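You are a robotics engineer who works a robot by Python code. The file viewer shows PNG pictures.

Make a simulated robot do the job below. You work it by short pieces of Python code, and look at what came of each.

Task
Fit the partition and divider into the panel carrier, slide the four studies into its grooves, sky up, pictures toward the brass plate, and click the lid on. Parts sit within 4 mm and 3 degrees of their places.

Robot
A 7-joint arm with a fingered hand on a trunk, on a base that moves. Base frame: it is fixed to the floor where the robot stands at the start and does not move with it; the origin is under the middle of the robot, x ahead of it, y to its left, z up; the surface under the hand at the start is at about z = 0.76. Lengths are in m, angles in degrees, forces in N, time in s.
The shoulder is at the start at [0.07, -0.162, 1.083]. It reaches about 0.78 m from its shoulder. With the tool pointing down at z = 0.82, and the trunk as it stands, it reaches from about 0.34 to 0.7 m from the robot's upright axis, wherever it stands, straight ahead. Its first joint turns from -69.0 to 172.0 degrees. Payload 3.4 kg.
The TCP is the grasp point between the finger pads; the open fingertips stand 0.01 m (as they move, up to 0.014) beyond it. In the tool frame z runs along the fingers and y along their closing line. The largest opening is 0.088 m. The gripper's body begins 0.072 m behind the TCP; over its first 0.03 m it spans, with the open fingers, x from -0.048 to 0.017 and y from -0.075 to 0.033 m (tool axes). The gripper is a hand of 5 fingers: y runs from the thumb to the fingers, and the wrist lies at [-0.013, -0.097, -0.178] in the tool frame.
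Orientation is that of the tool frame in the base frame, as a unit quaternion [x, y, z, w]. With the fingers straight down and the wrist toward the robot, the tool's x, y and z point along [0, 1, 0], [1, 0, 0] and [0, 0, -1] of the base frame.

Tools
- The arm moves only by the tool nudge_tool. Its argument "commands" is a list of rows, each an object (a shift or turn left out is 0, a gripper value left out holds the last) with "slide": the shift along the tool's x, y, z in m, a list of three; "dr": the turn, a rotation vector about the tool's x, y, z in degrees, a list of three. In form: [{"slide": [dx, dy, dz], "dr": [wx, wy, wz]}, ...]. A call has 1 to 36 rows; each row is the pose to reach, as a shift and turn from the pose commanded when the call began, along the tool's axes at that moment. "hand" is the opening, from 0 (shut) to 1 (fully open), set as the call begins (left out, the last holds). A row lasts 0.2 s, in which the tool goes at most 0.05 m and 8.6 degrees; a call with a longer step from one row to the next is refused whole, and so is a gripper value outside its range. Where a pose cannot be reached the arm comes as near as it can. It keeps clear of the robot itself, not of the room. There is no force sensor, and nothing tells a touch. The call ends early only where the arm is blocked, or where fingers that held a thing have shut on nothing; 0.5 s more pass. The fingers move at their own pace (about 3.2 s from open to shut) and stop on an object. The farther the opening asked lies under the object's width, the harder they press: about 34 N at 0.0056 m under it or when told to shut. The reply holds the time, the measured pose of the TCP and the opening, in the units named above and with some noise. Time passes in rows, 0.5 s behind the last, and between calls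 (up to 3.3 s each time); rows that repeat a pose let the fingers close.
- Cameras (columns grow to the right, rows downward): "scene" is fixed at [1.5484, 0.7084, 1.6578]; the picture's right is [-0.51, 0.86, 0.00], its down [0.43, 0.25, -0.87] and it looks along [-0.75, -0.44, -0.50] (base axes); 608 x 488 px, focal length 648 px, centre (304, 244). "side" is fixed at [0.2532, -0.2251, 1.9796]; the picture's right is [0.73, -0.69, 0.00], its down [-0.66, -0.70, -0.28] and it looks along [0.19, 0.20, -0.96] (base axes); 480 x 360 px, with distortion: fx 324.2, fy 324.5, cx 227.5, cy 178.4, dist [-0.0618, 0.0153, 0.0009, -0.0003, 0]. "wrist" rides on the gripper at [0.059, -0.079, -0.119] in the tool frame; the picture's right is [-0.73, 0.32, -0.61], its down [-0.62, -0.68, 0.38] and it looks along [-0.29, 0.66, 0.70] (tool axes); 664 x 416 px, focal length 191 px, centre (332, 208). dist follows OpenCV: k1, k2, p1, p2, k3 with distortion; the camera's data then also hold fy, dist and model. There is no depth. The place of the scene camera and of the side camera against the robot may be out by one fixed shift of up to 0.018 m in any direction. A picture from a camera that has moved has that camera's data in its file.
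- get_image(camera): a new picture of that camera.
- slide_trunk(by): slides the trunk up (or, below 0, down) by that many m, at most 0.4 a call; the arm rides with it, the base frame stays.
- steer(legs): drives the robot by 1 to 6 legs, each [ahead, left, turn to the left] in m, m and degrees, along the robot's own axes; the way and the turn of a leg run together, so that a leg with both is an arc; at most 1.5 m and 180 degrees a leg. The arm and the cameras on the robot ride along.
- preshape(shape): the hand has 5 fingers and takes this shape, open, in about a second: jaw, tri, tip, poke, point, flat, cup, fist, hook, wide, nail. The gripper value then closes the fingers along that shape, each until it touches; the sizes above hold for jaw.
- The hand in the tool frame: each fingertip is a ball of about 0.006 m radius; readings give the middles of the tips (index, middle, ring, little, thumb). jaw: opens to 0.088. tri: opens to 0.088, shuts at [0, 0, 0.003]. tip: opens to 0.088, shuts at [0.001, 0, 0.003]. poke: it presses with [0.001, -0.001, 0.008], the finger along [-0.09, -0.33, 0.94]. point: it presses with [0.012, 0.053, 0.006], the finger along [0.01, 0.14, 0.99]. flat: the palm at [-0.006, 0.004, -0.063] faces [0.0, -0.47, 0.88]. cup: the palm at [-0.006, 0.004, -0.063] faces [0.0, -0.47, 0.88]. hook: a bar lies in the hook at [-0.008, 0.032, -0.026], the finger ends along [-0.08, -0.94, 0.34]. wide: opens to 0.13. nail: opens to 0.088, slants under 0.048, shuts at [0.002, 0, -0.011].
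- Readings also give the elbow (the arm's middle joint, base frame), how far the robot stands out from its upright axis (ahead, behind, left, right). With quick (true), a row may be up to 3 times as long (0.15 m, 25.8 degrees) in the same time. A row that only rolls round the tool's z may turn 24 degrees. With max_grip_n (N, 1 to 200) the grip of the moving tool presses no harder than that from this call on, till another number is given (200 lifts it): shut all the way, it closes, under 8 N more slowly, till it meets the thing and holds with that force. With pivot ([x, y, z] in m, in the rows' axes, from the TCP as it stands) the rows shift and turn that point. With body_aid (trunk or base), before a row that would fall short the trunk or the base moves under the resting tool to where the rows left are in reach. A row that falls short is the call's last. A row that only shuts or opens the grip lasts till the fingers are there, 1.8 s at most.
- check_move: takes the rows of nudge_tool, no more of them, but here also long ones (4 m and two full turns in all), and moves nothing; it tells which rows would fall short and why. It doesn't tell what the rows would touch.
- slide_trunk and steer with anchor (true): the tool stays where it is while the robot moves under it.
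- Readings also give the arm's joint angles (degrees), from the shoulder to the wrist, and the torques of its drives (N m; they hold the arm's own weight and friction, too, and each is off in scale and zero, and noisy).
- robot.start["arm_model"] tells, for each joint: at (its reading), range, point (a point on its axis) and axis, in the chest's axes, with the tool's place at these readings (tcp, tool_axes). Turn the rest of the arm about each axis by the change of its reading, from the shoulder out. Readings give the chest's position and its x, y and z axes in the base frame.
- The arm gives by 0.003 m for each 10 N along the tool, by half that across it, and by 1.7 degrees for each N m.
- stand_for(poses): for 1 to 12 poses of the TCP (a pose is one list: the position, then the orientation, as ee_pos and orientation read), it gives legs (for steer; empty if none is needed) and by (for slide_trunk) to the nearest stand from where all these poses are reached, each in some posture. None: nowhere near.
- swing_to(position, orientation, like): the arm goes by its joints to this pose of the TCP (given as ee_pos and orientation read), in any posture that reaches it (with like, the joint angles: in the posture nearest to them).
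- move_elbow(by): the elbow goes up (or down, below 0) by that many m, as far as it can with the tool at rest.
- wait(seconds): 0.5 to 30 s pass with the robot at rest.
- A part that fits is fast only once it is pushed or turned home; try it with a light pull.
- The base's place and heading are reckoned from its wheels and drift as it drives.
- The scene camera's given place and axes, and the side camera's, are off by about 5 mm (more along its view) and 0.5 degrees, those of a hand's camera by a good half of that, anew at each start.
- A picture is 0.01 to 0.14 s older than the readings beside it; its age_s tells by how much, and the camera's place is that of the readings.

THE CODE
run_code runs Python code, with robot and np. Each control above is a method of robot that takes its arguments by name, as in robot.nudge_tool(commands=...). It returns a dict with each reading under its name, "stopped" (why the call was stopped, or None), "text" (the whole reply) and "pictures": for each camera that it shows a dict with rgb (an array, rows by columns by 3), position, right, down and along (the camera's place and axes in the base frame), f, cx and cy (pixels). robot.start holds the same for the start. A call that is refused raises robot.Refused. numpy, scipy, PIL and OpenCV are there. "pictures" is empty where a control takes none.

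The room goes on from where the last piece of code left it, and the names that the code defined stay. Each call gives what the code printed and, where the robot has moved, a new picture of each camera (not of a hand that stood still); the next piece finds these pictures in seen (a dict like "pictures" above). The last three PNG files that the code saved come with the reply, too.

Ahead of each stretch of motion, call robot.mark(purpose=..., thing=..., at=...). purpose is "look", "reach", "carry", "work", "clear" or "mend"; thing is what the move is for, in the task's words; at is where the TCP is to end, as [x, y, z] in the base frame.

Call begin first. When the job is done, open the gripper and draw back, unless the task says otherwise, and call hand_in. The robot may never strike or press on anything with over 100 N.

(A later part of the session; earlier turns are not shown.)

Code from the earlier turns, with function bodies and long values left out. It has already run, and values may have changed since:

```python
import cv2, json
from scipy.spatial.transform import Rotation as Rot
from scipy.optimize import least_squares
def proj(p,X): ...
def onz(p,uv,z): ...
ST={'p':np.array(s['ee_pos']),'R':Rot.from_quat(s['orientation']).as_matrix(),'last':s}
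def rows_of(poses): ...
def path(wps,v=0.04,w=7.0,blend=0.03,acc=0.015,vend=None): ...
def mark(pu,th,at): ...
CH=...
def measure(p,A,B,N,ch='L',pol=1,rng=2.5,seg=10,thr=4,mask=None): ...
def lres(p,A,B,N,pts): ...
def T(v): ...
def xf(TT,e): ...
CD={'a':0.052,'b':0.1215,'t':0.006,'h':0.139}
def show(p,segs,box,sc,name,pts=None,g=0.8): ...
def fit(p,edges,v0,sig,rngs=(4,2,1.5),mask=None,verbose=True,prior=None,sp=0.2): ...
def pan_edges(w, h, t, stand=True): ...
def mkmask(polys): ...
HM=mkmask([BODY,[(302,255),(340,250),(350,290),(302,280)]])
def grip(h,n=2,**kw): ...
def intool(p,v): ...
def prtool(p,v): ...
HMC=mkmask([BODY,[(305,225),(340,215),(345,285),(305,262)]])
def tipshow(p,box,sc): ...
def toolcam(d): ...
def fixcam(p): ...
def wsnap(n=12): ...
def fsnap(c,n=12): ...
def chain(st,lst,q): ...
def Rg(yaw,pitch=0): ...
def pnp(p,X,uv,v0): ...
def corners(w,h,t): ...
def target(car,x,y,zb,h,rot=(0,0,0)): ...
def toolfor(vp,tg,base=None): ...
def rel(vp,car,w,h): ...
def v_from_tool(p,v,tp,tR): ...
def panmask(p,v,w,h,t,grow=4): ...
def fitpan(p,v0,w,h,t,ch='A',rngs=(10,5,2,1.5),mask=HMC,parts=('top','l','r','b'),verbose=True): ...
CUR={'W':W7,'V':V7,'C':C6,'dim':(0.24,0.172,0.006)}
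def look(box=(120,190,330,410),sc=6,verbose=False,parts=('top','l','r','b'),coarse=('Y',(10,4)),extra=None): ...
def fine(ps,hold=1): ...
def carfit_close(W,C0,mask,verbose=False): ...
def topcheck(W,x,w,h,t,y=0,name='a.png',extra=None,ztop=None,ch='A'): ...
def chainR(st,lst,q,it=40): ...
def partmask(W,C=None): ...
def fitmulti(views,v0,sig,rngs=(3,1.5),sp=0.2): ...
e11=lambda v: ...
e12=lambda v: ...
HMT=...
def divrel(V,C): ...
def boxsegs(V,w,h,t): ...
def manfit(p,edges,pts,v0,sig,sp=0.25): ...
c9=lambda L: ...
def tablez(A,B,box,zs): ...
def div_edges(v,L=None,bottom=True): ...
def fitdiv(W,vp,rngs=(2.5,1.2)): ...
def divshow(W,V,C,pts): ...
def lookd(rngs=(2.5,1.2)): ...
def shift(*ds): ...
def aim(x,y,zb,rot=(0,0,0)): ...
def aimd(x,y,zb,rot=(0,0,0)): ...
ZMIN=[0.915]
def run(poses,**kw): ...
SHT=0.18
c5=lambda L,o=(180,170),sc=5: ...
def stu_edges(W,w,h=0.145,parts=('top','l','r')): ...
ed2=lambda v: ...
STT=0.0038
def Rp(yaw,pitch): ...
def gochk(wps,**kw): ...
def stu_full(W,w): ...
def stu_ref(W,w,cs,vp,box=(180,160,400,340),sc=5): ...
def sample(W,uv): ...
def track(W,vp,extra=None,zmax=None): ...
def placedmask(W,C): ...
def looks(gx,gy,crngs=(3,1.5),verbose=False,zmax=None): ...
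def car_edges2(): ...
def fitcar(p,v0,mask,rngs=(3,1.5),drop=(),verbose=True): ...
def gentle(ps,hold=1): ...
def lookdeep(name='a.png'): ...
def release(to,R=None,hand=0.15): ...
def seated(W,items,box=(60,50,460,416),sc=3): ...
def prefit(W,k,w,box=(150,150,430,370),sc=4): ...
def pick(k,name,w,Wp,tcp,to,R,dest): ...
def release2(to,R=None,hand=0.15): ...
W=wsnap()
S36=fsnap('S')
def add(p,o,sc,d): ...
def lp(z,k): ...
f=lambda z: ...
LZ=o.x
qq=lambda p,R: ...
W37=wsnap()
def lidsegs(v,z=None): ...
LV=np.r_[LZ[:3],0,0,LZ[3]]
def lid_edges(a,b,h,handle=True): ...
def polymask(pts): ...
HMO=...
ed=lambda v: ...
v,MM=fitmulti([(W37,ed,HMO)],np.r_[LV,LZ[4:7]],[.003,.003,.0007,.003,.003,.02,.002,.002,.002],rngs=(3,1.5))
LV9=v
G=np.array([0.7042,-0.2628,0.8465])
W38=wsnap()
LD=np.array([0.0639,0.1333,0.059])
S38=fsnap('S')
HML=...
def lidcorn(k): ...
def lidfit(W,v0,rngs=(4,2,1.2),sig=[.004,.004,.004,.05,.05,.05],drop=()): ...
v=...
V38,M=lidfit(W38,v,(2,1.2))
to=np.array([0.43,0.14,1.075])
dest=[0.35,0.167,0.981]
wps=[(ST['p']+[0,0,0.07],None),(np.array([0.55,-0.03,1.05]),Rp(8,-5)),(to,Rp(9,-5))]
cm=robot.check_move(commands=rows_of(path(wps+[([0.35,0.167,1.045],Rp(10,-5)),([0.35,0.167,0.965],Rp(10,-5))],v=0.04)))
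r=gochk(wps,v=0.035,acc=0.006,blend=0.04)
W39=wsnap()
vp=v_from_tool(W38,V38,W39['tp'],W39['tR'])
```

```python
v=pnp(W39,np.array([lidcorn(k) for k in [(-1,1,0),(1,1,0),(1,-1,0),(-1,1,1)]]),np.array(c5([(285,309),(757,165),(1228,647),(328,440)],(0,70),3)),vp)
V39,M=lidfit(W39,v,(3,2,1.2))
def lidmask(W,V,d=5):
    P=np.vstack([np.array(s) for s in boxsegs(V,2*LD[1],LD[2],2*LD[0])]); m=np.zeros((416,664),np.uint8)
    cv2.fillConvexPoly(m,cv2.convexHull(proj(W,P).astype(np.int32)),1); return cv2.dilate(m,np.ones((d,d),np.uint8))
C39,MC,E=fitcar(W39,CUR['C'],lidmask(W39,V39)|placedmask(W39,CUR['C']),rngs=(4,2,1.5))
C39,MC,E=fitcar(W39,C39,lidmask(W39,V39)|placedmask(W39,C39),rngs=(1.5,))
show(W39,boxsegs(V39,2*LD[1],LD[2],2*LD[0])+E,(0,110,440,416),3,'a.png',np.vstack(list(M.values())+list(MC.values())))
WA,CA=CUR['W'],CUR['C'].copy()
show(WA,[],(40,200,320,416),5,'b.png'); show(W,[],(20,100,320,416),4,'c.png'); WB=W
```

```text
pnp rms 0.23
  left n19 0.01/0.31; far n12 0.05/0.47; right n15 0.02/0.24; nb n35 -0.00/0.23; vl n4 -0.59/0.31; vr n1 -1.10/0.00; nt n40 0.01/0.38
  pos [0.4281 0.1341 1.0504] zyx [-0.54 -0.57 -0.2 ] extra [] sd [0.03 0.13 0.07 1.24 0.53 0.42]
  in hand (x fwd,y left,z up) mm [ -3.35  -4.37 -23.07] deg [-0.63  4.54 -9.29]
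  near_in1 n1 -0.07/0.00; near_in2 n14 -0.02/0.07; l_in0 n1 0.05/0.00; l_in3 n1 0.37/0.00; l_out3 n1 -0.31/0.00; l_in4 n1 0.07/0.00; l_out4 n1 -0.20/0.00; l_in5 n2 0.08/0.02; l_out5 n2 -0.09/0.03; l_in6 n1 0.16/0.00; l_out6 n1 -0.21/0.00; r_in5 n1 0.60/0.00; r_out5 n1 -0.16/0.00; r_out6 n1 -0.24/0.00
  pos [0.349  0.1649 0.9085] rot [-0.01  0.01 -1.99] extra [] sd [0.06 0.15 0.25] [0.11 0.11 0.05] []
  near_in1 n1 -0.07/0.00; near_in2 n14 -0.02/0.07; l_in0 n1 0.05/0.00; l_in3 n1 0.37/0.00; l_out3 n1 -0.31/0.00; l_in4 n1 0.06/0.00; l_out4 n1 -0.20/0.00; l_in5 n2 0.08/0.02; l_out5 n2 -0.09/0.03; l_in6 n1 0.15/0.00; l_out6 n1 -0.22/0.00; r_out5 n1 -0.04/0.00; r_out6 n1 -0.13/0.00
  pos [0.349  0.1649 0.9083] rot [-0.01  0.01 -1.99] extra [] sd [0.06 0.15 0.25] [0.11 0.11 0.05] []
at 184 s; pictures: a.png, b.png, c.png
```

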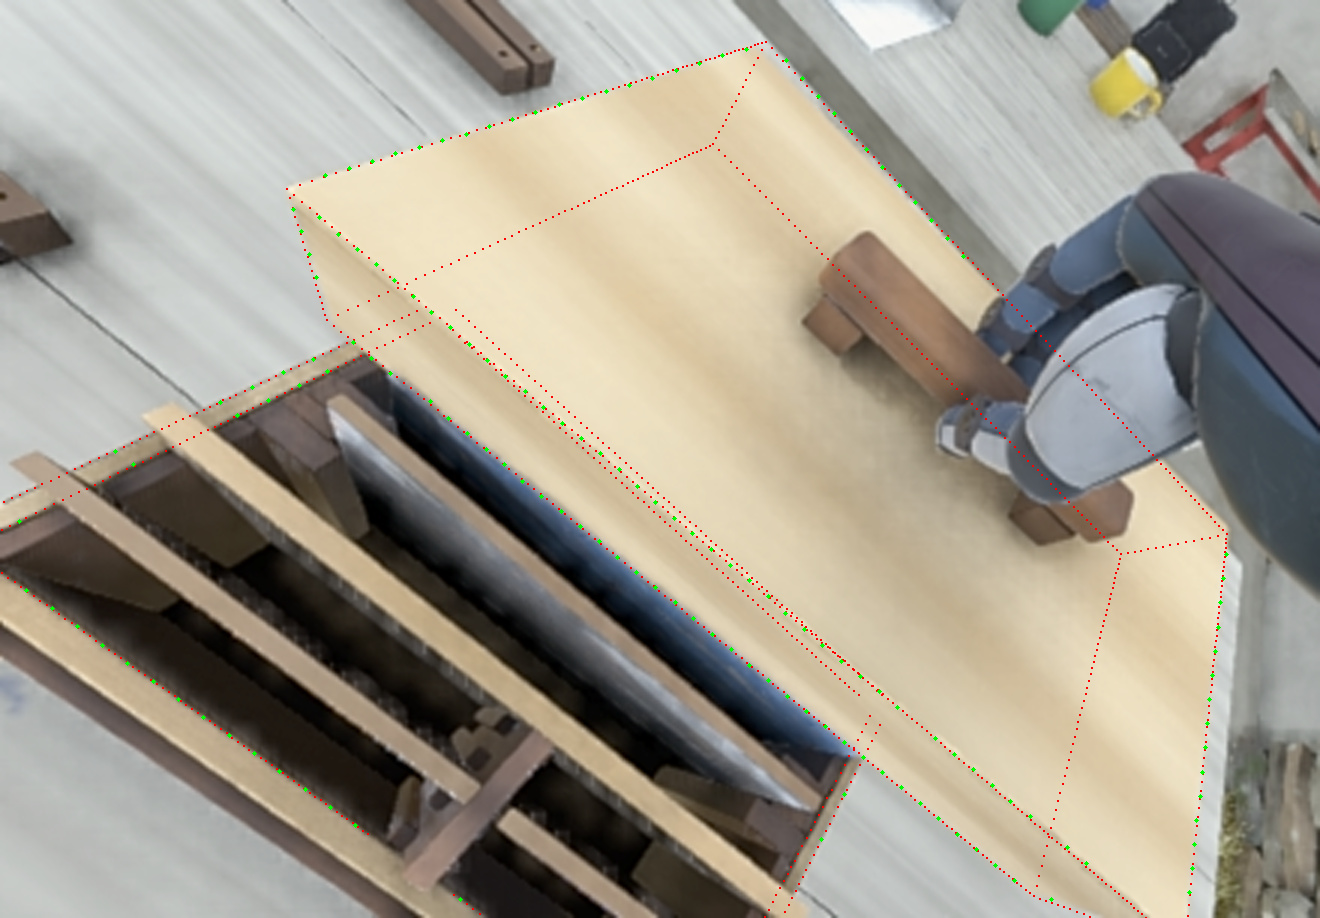

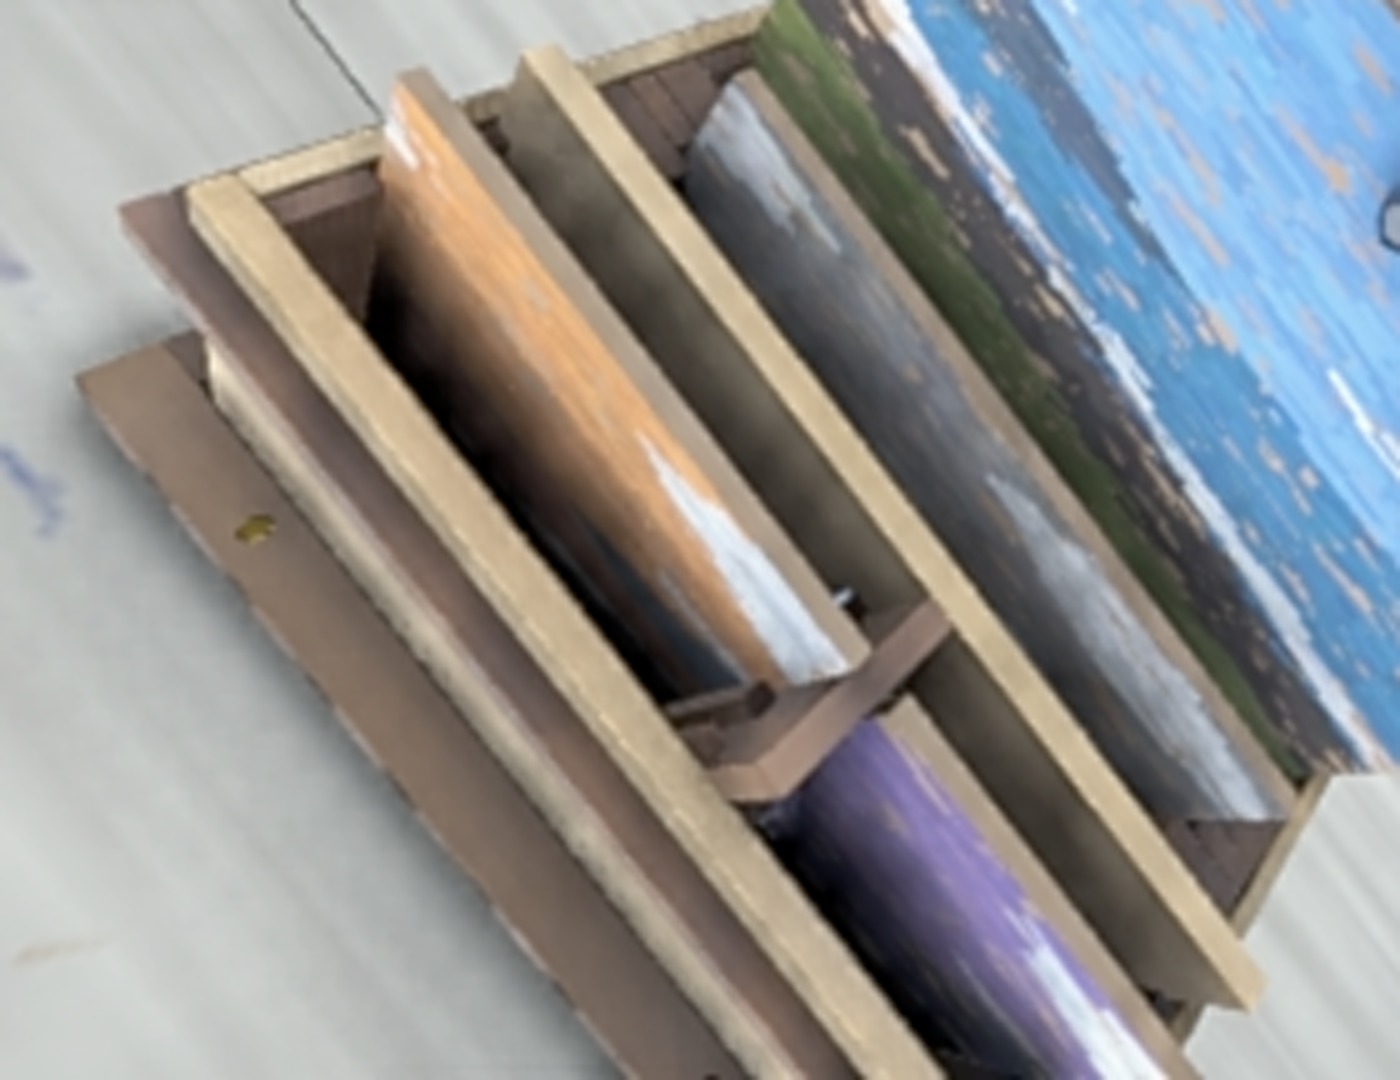

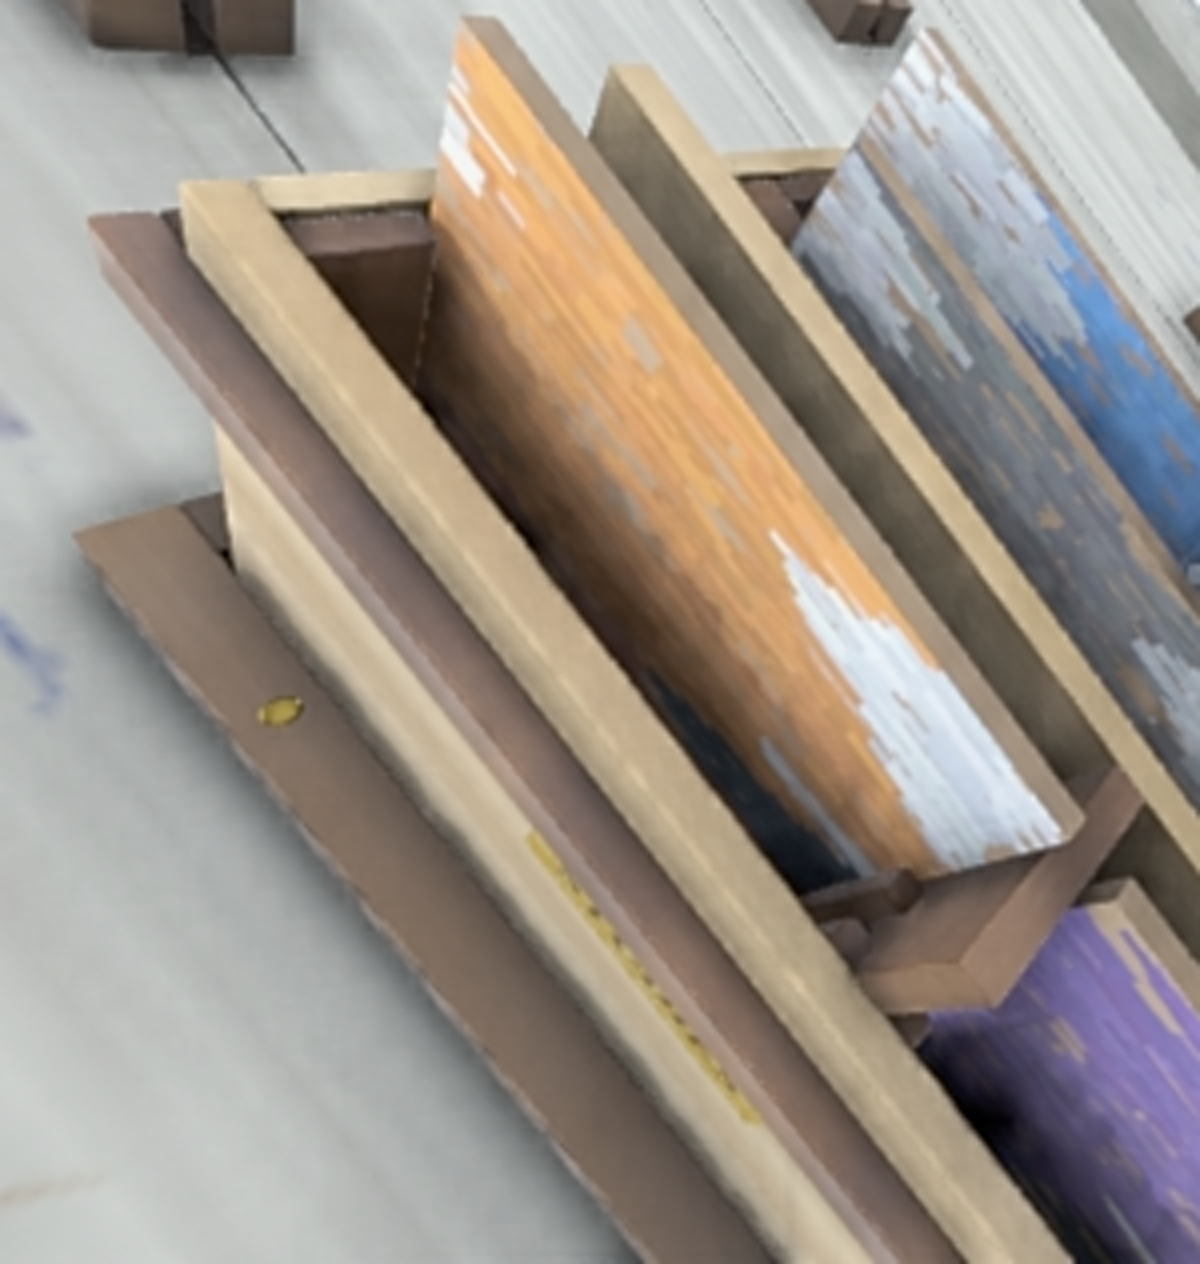

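```python
def lidE(z):
    a,b,h,ha,hb,hz,ht=z
    return {'left':((-a+.004,b,0),(a-.004,b,0),(0,1,0),'Y',-1),'far':((a,b-.005,0),(a,0.0,0),(1,0,0),'Y',-1),'far2':((a,-0.09,0),(a,-b+.003,0),(1,0,0),'Y',-1),'right':((-a+.004,-b,0),(a-.004,-b,0),(0,-1,0),'Y',-1),
       'nb':((-a,b-.005,-h),(-a,-b+.005,-h),(-1,0,0),'Y',-1),'vl':((-a,b,-.007),(-a,b,-h+.004),(0,1,0),'Y',-1),'vr':((-a,-b,-.007),(-a,-b,-h+.003),(0,-1,0),'Y',-1),
       'nt':((-a,b-.005,-0.0003),(-a,-b+.005,-0.0003),(-1,0,0),'L',-1),
       'hf':((ha,hb-.004,hz),(ha,0.022,hz),(1,0,0),'L',1),'hn':((-ha,0.03,hz-ht),(-ha,0.014,hz-ht),(-1,0,0),'L',1),'hl':((-ha+.002,hb,hz),(ha-.002,hb,hz),(0,1,0),'L',1),'hr':((-ha+.001,-hb,hz),(ha-.001,-hb,hz),(0,-1,0),'L',1),
       'hlv':((-ha,hb,hz-.002),(-ha,hb,hz-ht+.002),(0,1,0),'L',1),'hrv':((-ha,-hb,hz-.002),(-ha,-hb,hz-ht+.002),(0,-1,0),'L',1)}
HML=polymask([(308,245),(322,210),(345,185),(390,160),(664,170),(664,416),(440,416),(440,320),(402,262),(350,281),(310,265)])
def jointfit(views,z0,rngs=(2.5,1.5)):
    # views: (W,pose,mask,sigpose)
    x0=np.r_[np.concatenate([v[1] for v in views]),z0]; sig=np.r_[np.concatenate([v[3] for v in views]),[.002]*7]; x=x0.copy()
    for rg in rngs:
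        MM=[{k:m for k,e in lidE(x[-7:]).items() for m in [measure(v[0],*xf(T(x[6*i:6*i+6]),e),e[3],e[4],rg,mask=v[2],seg=8,thr=3)] if len(m)} for i,v in enumerate(views)]
        def res(x): E=lidE(x[-7:]); return [{k:lres(v[0],*xf(T(x[6*i:6*i+6]),E[k]),m) for k,m in MM[i].items()} for i,v in enumerate(views)]
        def f(u):
            r=np.concatenate([q for d in res(x0+u*sig) for q in d.values()])/0.25; return np.r_[np.sign(r)*np.sqrt(4*np.log1p(r*r/4)),u]
        x=x0+least_squares(f,(x-x0)/sig).x*sig
    for i,d in enumerate(res(x)):
        print('; '.join('%s n%d %.2f/%.2f'%(k,len(r),np.median(r),r.std()) for k,r in d.items())); v=x[6*i:6*i+6]; print('  ',v[:3],Rot.from_rotvec(v[3:]).as_euler('ZYX',degrees=True).round(2))
        if 'tp' in views[i][0]: prtool(views[i][0],v)
    print('dims',(x[-7:]*1000).round(2)); return x,MM
st=[.003,.003,.0005,.002,.002,.02]
flat=lambda v:np.r_[v[:2],0.8212,0,0,v[5]]
v39=pnp(W39,np.array([lidcorn(k) for k in [(-1,1,0),(1,1,0),(1,-1,0),(-1,1,1)]]),np.array(c5([(285,309),(757,165),(1228,647),(328,440)],(0,70),3)),vp)
x,MM=jointfit([(W37,flat(LV9),HMO,st),(W38,flat(V38),HML,st),(W39,v39,HML,[.005]*3+[.05]*3)],np.r_[LD,LZ[7:]],rngs=(3,2,1.5))
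show(W39,lidsegs(x[12:18],np.r_[0,0,0,0,x[-7:]]),(80,110,440,416),4,'a.png',np.vstack(list(MM[2].values())))
show(W38,lidsegs(x[6:12],np.r_[0,0,0,0,x[-7:]]),(80,110,440,416),4,'b.png',np.vstack(list(MM[1].values())))
```

```text
pnp rms 0.23
left n19 -0.01/0.10; far n14 -0.02/0.06; right n12 -0.00/0.17; nb n31 0.01/0.10; vl n3 -0.74/0.22; vr n3 -0.14/0.33; nt n38 0.04/0.30; hf n3 0.23/0.04; hn n2 -0.21/0.03; hl n1 0.31/0.00; hlv n1 0.09/0.00
   [ 0.7048 -0.2638  0.8209] [ 2.44 -0.19 -0.17]
  in hand (x fwd,y left,z up) mm [ -4.58   0.33 -64.5 ] deg [-0.24  4.89 -0.6 ]
left n19 0.01/0.07; far n12 0.12/0.13; far2 n2 -0.06/0.02; right n15 0.02/0.26; nb n36 0.04/0.05; vl n5 -0.26/0.14; vr n1 -0.16/0.00; nt n43 -0.02/0.45; hf n4 -0.09/0.01; hn n2 0.13/0.03; hl n1 0.18/0.00; hr n1 -0.31/0.00; hlv n1 0.19/0.00; hrv n1 -0.31/0.00
   [ 0.7033 -0.2635  0.8217] [-5.02 -0.11 -0.09]
  in hand (x fwd,y left,z up) mm [ -1.88   0.96 -24.62] deg [ -0.68   5.07 -10.14]
left n19 0.03/0.07; far n12 -0.12/0.10; far2 n2 -0.07/0.01; right n15 0.01/0.09; nb n35 -0.05/0.15; vl n4 -0.09/0.15; vr n1 -0.12/0.00; nt n44 0.08/0.43; hf n4 0.05/0.02; hn n1 0.01/0.00; hl n1 -0.11/0.00; hr n1 0.04/0.00; hlv n1 -0.33/0.00; hrv n1 0.02/0.00
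   [0.4292 0.1379 1.0486] [-0.93 -0.8  -2.29]
  in hand (x fwd,y left,z up) mm [ -1.83  -0.75 -25.02] deg [-2.75  4.49 -9.6 ]
dims [ 64.2  133.4   61.92   7.03  54.38  32.43  12.57]
at 184 s; pictures: a.png, b.png
```

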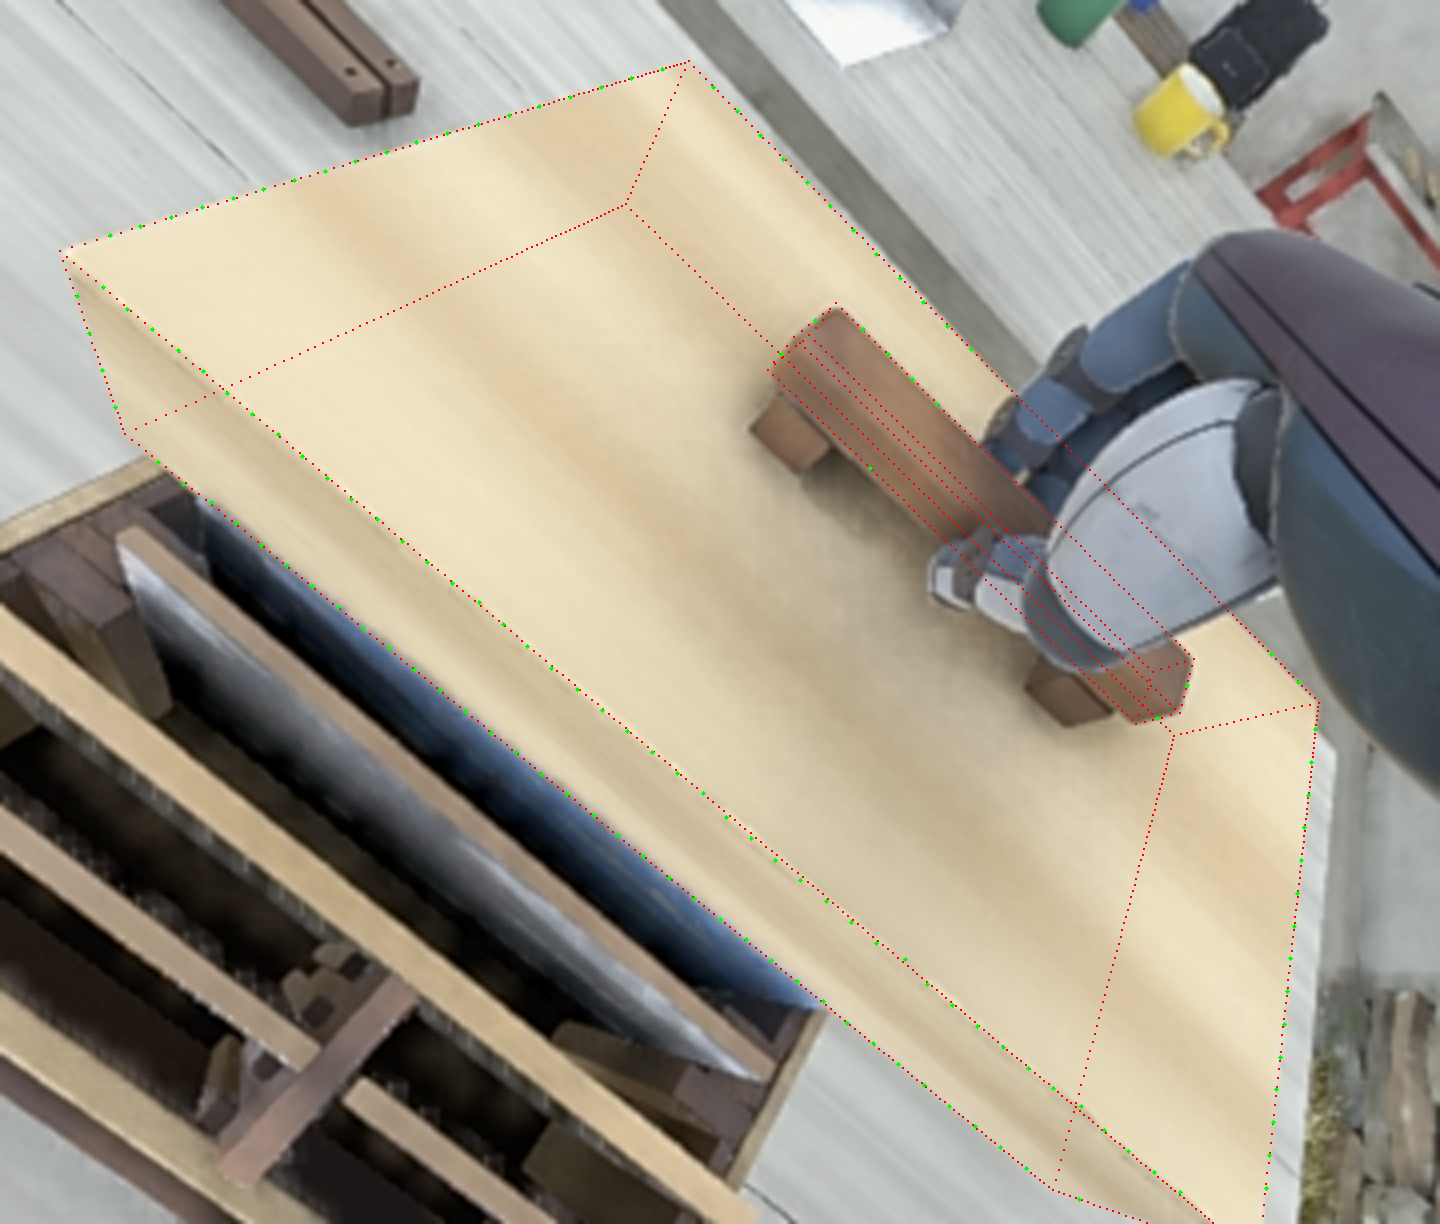

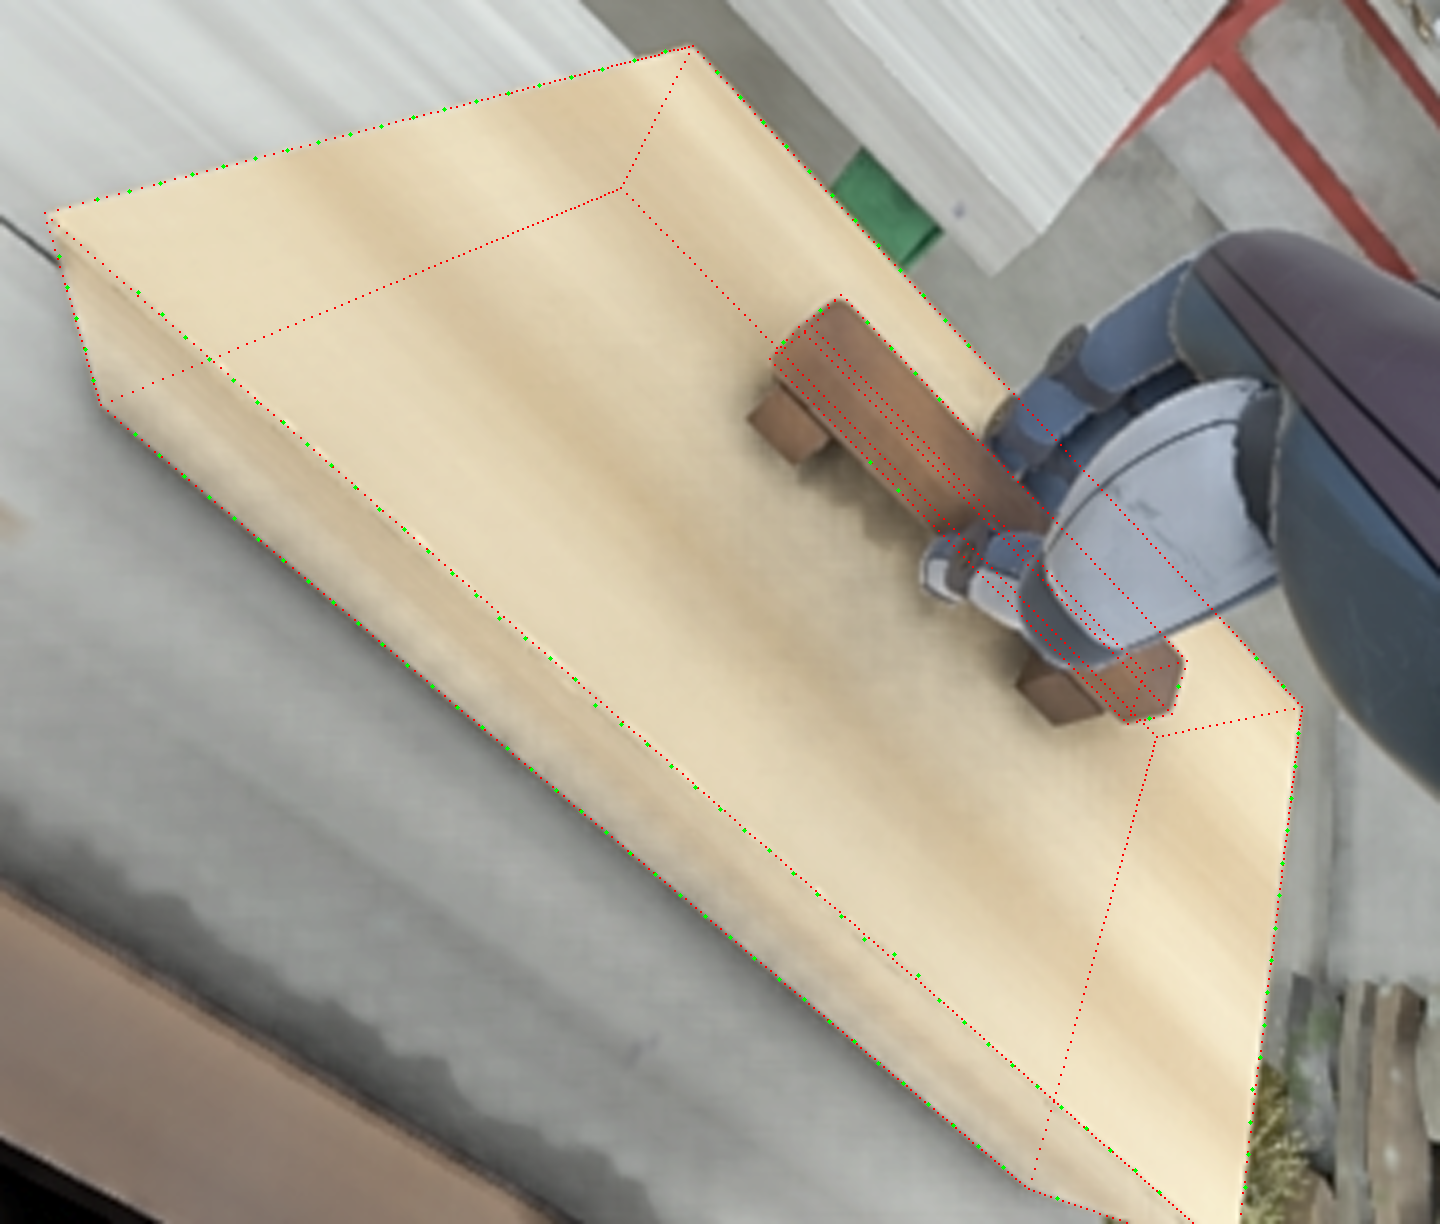

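```python
LZ7=x[-7:].copy(); V39=x[12:18].copy(); LD=np.array([0.0637,0.133,0.058])
S39=fsnap('S'); D39=fsnap('D')
print(CD)
C0w=np.array([0.350,0.167,0.9088,0,0,np.radians(-1.9)])
def cbox(C,a,b,z0,z1): return boxsegs(np.r_[C[:3]+[0,0,z0],C[3:]],2*b,z0-z1,2*a)
show(S36,cbox(C0w,0.0582,0.1276,0,-0.0001),(290,205,440,345),8,'a.png')
CB,_,_=fitcar(WB,CA,HM|HMC|placedmask(WB,CA),rngs=(3,1.5))
def inc(W_,C,uv,z): 
    X=onz(W_,uv,C[2]+z); return ((T(C)[1].T@(np.ravel(X)-C[:3]))*1000).round(1)
for nm,ua,ub,z in [('rim nl',(186,186),(179,181),0),('band nl',(117,209),(87,217),-0.013),('foot nl',(74,375),(73,533),-0.133),('screw',(256,527),(281,711),-0.133)]:
    print(nm,inc(WA,CA,np.array(ua)/5+(40,200),z),inc(WB,CB,np.array(ub)/4+(20,100),z))
```

```text
{'a': 0.052, 'b': 0.1214, 't': 0.0062, 'h': 0.139}
  near_in1 n5 -0.03/0.07; near_in2 n20 0.01/0.09; l_in0 n1 0.99/0.00; l_out0 n1 0.05/0.00; l_out1 n1 -0.05/0.00; l_out6 n1 -0.05/0.00; l_outn n1 -0.20/0.00
  pos [0.3494 0.1671 0.9087] rot [-0.01  0.   -1.89] extra [] sd [0.16 0.41 0.5 ] [0.11 0.11 0.04] []
rim nl [-56.4 127.3   0. ] [-57.6 127.6   0. ]
band nl [-62.7 132.  -13. ] [-64.  132.5 -13. ]
foot nl [ -71.7  142.1 -133. ] [ -73.3  142.5 -133. ]
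screw [ -64.7   89.7 -133. ] [ -66.4   90.2 -133. ]
at 184 s; pictures: a.png
```

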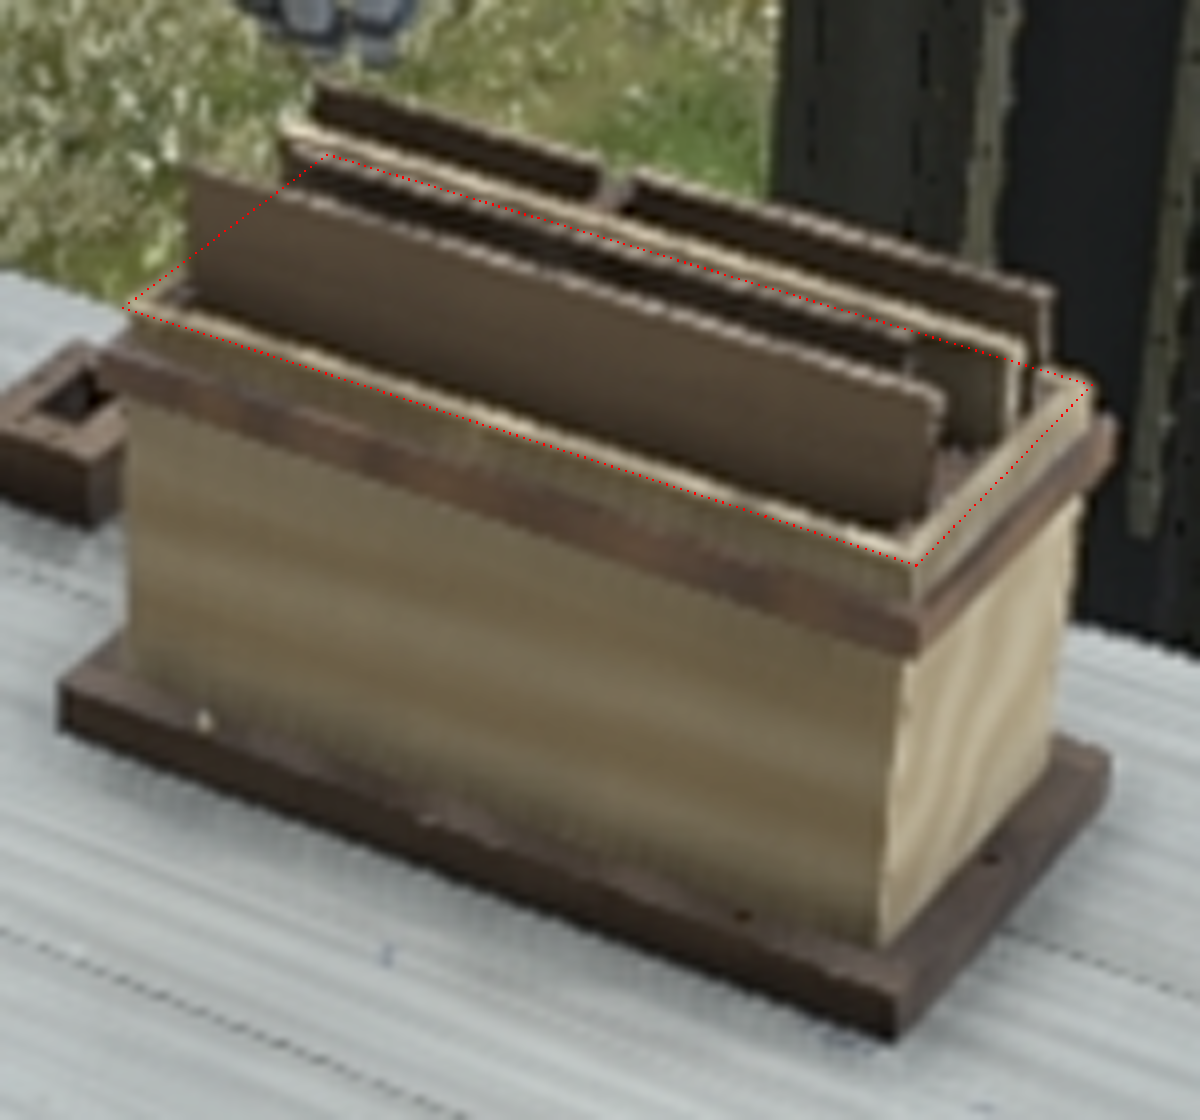

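```python
CA=np.array([0.350,0.167,0.9088,0,0,np.radians(-1.94)])
CA,_,_=fitcar(WA,CA,panmask(WA,CUR['V'],0.24,SHT,STT)|HMT|placedmask(WA,CA),rngs=(2,1.5),verbose=False)
UE={'band_nb':[(-.064,.105,-.022),(-.064,-.11,-.022),(-1,0,0),'L',1],'wall_foot':[(-.058,.12,-.131),(-.058,-.12,-.131),(-1,0,0),'L',-1],
    'foot_l':[(-.071,.1425,-.131),(-.060,.1425,-.131),(0,1,0),'L',1],'foot_n':[(-.0732,.135,-.1455),(-.0732,-.135,-.1455),(-1,0,0),'Y',-1],
    'foot_r':[(-.071,-.1425,-.131),(-.060,-.1425,-.131),(0,-1,0),'L',1],'wall_l':[(-.058,.1276,-.085),(-.058,.1276,-.125),(0,1,0),'L',-1]}
for k,e in UE.items():
    os_=[]
    for W_,C in ((WA,CA),(WB,CB)):
        m=measure(W_,*xf(T(C),e),e[3],e[4],2.5,seg=8,thr=2)
        if len(m):
            sh=lambda d:(np.array(e[0])+d*np.array(e[2]),np.array(e[1])+d*np.array(e[2]),e[2])
            o=least_squares(lambda d:lres(W_,*xf(T(C),sh(d[0]/1000)),m),[0.],loss='soft_l1',f_scale=0.3); os_.append((round(o.x[0],2),len(m),round(o.fun.std(),2)))
    print(k,os_)
    if os_: d=np.mean([o[0] for o in os_])/1000*np.array(e[2]); e[0]=np.array(e[0])+d; e[1]=np.array(e[1])+d
CUR.update(W=W39,V=V39,C=np.r_[C39[:2],0.9086,0,0,C39[5]],dim=(0.266,0.058,0.1274))
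p1=aim(0,0,0.062); p2=aim(0,0,0.006); print(p1[0],p2[0]); ZMIN[0]=0.96
pl=path([p1,p2],v=0.02,w=2,acc=0.005,blend=0.018)
for p_,R_ in pl:
    d=p_-p2[0]; assert d[2]>0.042 or np.linalg.norm(d[:2])<0.002
assert 'every row' in robot.check_move(commands=rows_of(pl))['text']
r=run(pl+[pl[-1]]); print(r['fingertips'])
def lookl(crng=(4,2,1.5)):
    W=wsnap(); vp=v_from_tool(CUR['W'],CUR['V'],W['tp'],W['tR']); E=lidE(LZ7)
    V,MM=fitmulti([(W,lambda v:E,HML)],vp,[.004]*3+[.04]*3,rngs=(4,2,1.5),sp=0.25); prtool(W,V)
    C,MC=fit(W,lambda v:UE,CUR['C'],[.003,.003,.0005,.002,.002,.01],rngs=crng,mask=lidmask(W,V,3),sp=0.3)
    t,R=T(V); tc,Rc=T(C); f=lambda k:(Rc.T@(t+R@lidcorn(k)-tc)*1000).round(1)
    print('  lid foot centre',f((0,0,1)),'left',f((0,1,1)),'right',f((0,-1,1)),'deg',np.degrees(Rot.from_matrix(Rc.T@R).as_rotvec()).round(2))
    show(W,lidsegs(V,np.r_[0,0,0,0,LZ7])+[xf(T(C),e) for e in UE.values()],(70,110,430,416),4,'a.png',np.vstack(list(MM[0].values())+list(MC.values())))
    S=fsnap('S'); show(S,[],(285,160,445,345),7,'b.png')
    CUR.update(W=W,V=V,C=np.r_[C[:3],0,0,C[5]],S=S)
lookl()
```

```text
band_nb [(np.float64(-0.84), 22, np.float64(0.5)), (np.float64(0.74), 27, np.float64(0.12))]
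wall_foot [(np.float64(1.13), 20, np.float64(0.07)), (np.float64(-0.92), 26, np.float64(0.4))]
foot_l [(np.float64(-0.93), 1, np.float64(0.0)), (np.float64(-0.51), 2, np.float64(0.01))]
foot_n [(np.float64(0.14), 20, np.float64(0.16)), (np.float64(-0.02), 26, np.float64(0.2))]
foot_r []
wall_l [(np.float64(-0.97), 1, np.float64(0.0)), (np.float64(-0.88), 2, np.float64(0.03))]
[0.3502 0.1659 1.055 ] [0.3502 0.1659 0.999 ]
t 186.6 stop None pos [0.3499 0.1658 0.9983] err [-0.2742 -0.1155 -0.747 ] rerr [-0.02 -0.19 -0.15] w 0.0066
   q [132.2, -1.6, -110.6, 123.3, -100.9, 73.4, -49.1] tq [9.77, 3.73, 3.98, -2.88, -0.59, 0.52, -0.03] base [-0.0059, -0.012, 11.5] chest [-0.0004, -0.0105, 1.1122]
[[0.0047, 0.0094, 0.003], [-0.0083, 0.0092, 0.0028], [-0.0232, 0.0074, -0.0005], [-0.0335, 0.0052, -0.0109], [-0.0003, -0.0126, 0.0019]]
  left n19 0.05/0.12; far n12 -0.09/0.08; far2 n2 -0.32/0.01; right n15 0.05/0.12; nb n34 -0.01/0.12; vl n4 -0.25/0.11; vr n1 -0.29/0.00; nt n44 0.04/0.42; hf n4 0.07/0.03; hn n2 0.05/0.02; hl n1 -0.09/0.00; hr n1 -0.02/0.00; hlv n1 -0.24/0.00; hrv n1 -0.05/0.00
  pos [0.3498 0.1666 0.9728] zyx [-1.39 -0.25  0.18] extra [] sd [0.03 0.08 0.05 0.75 0.53 0.32]
  in hand (x fwd,y left,z up) mm [ -1.92  -0.61 -25.05] deg [-2.6   4.3  -9.15]
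  band_nb n21 -0.07/0.06; wall_foot n1 1.45/0.00; foot_l n1 -0.06/0.00; foot_n n19 0.06/0.13; foot_r n1 0.17/0.00; wall_l n1 1.12/0.00
  pos [0.3517 0.165  0.9091] rot [-0.03  0.45 -1.89] extra [] sd [0.1  0.45 0.42] [0.11 0.04 0.04] []
  lid foot centre [-1.8  1.7  5.6] left [ -3.  134.7   6.1] right [  -0.6 -131.3    5.1] deg [ 0.21 -0.7   0.5 ]
at 187 s; pictures: scene, wrist, side, a.png, b.png
```

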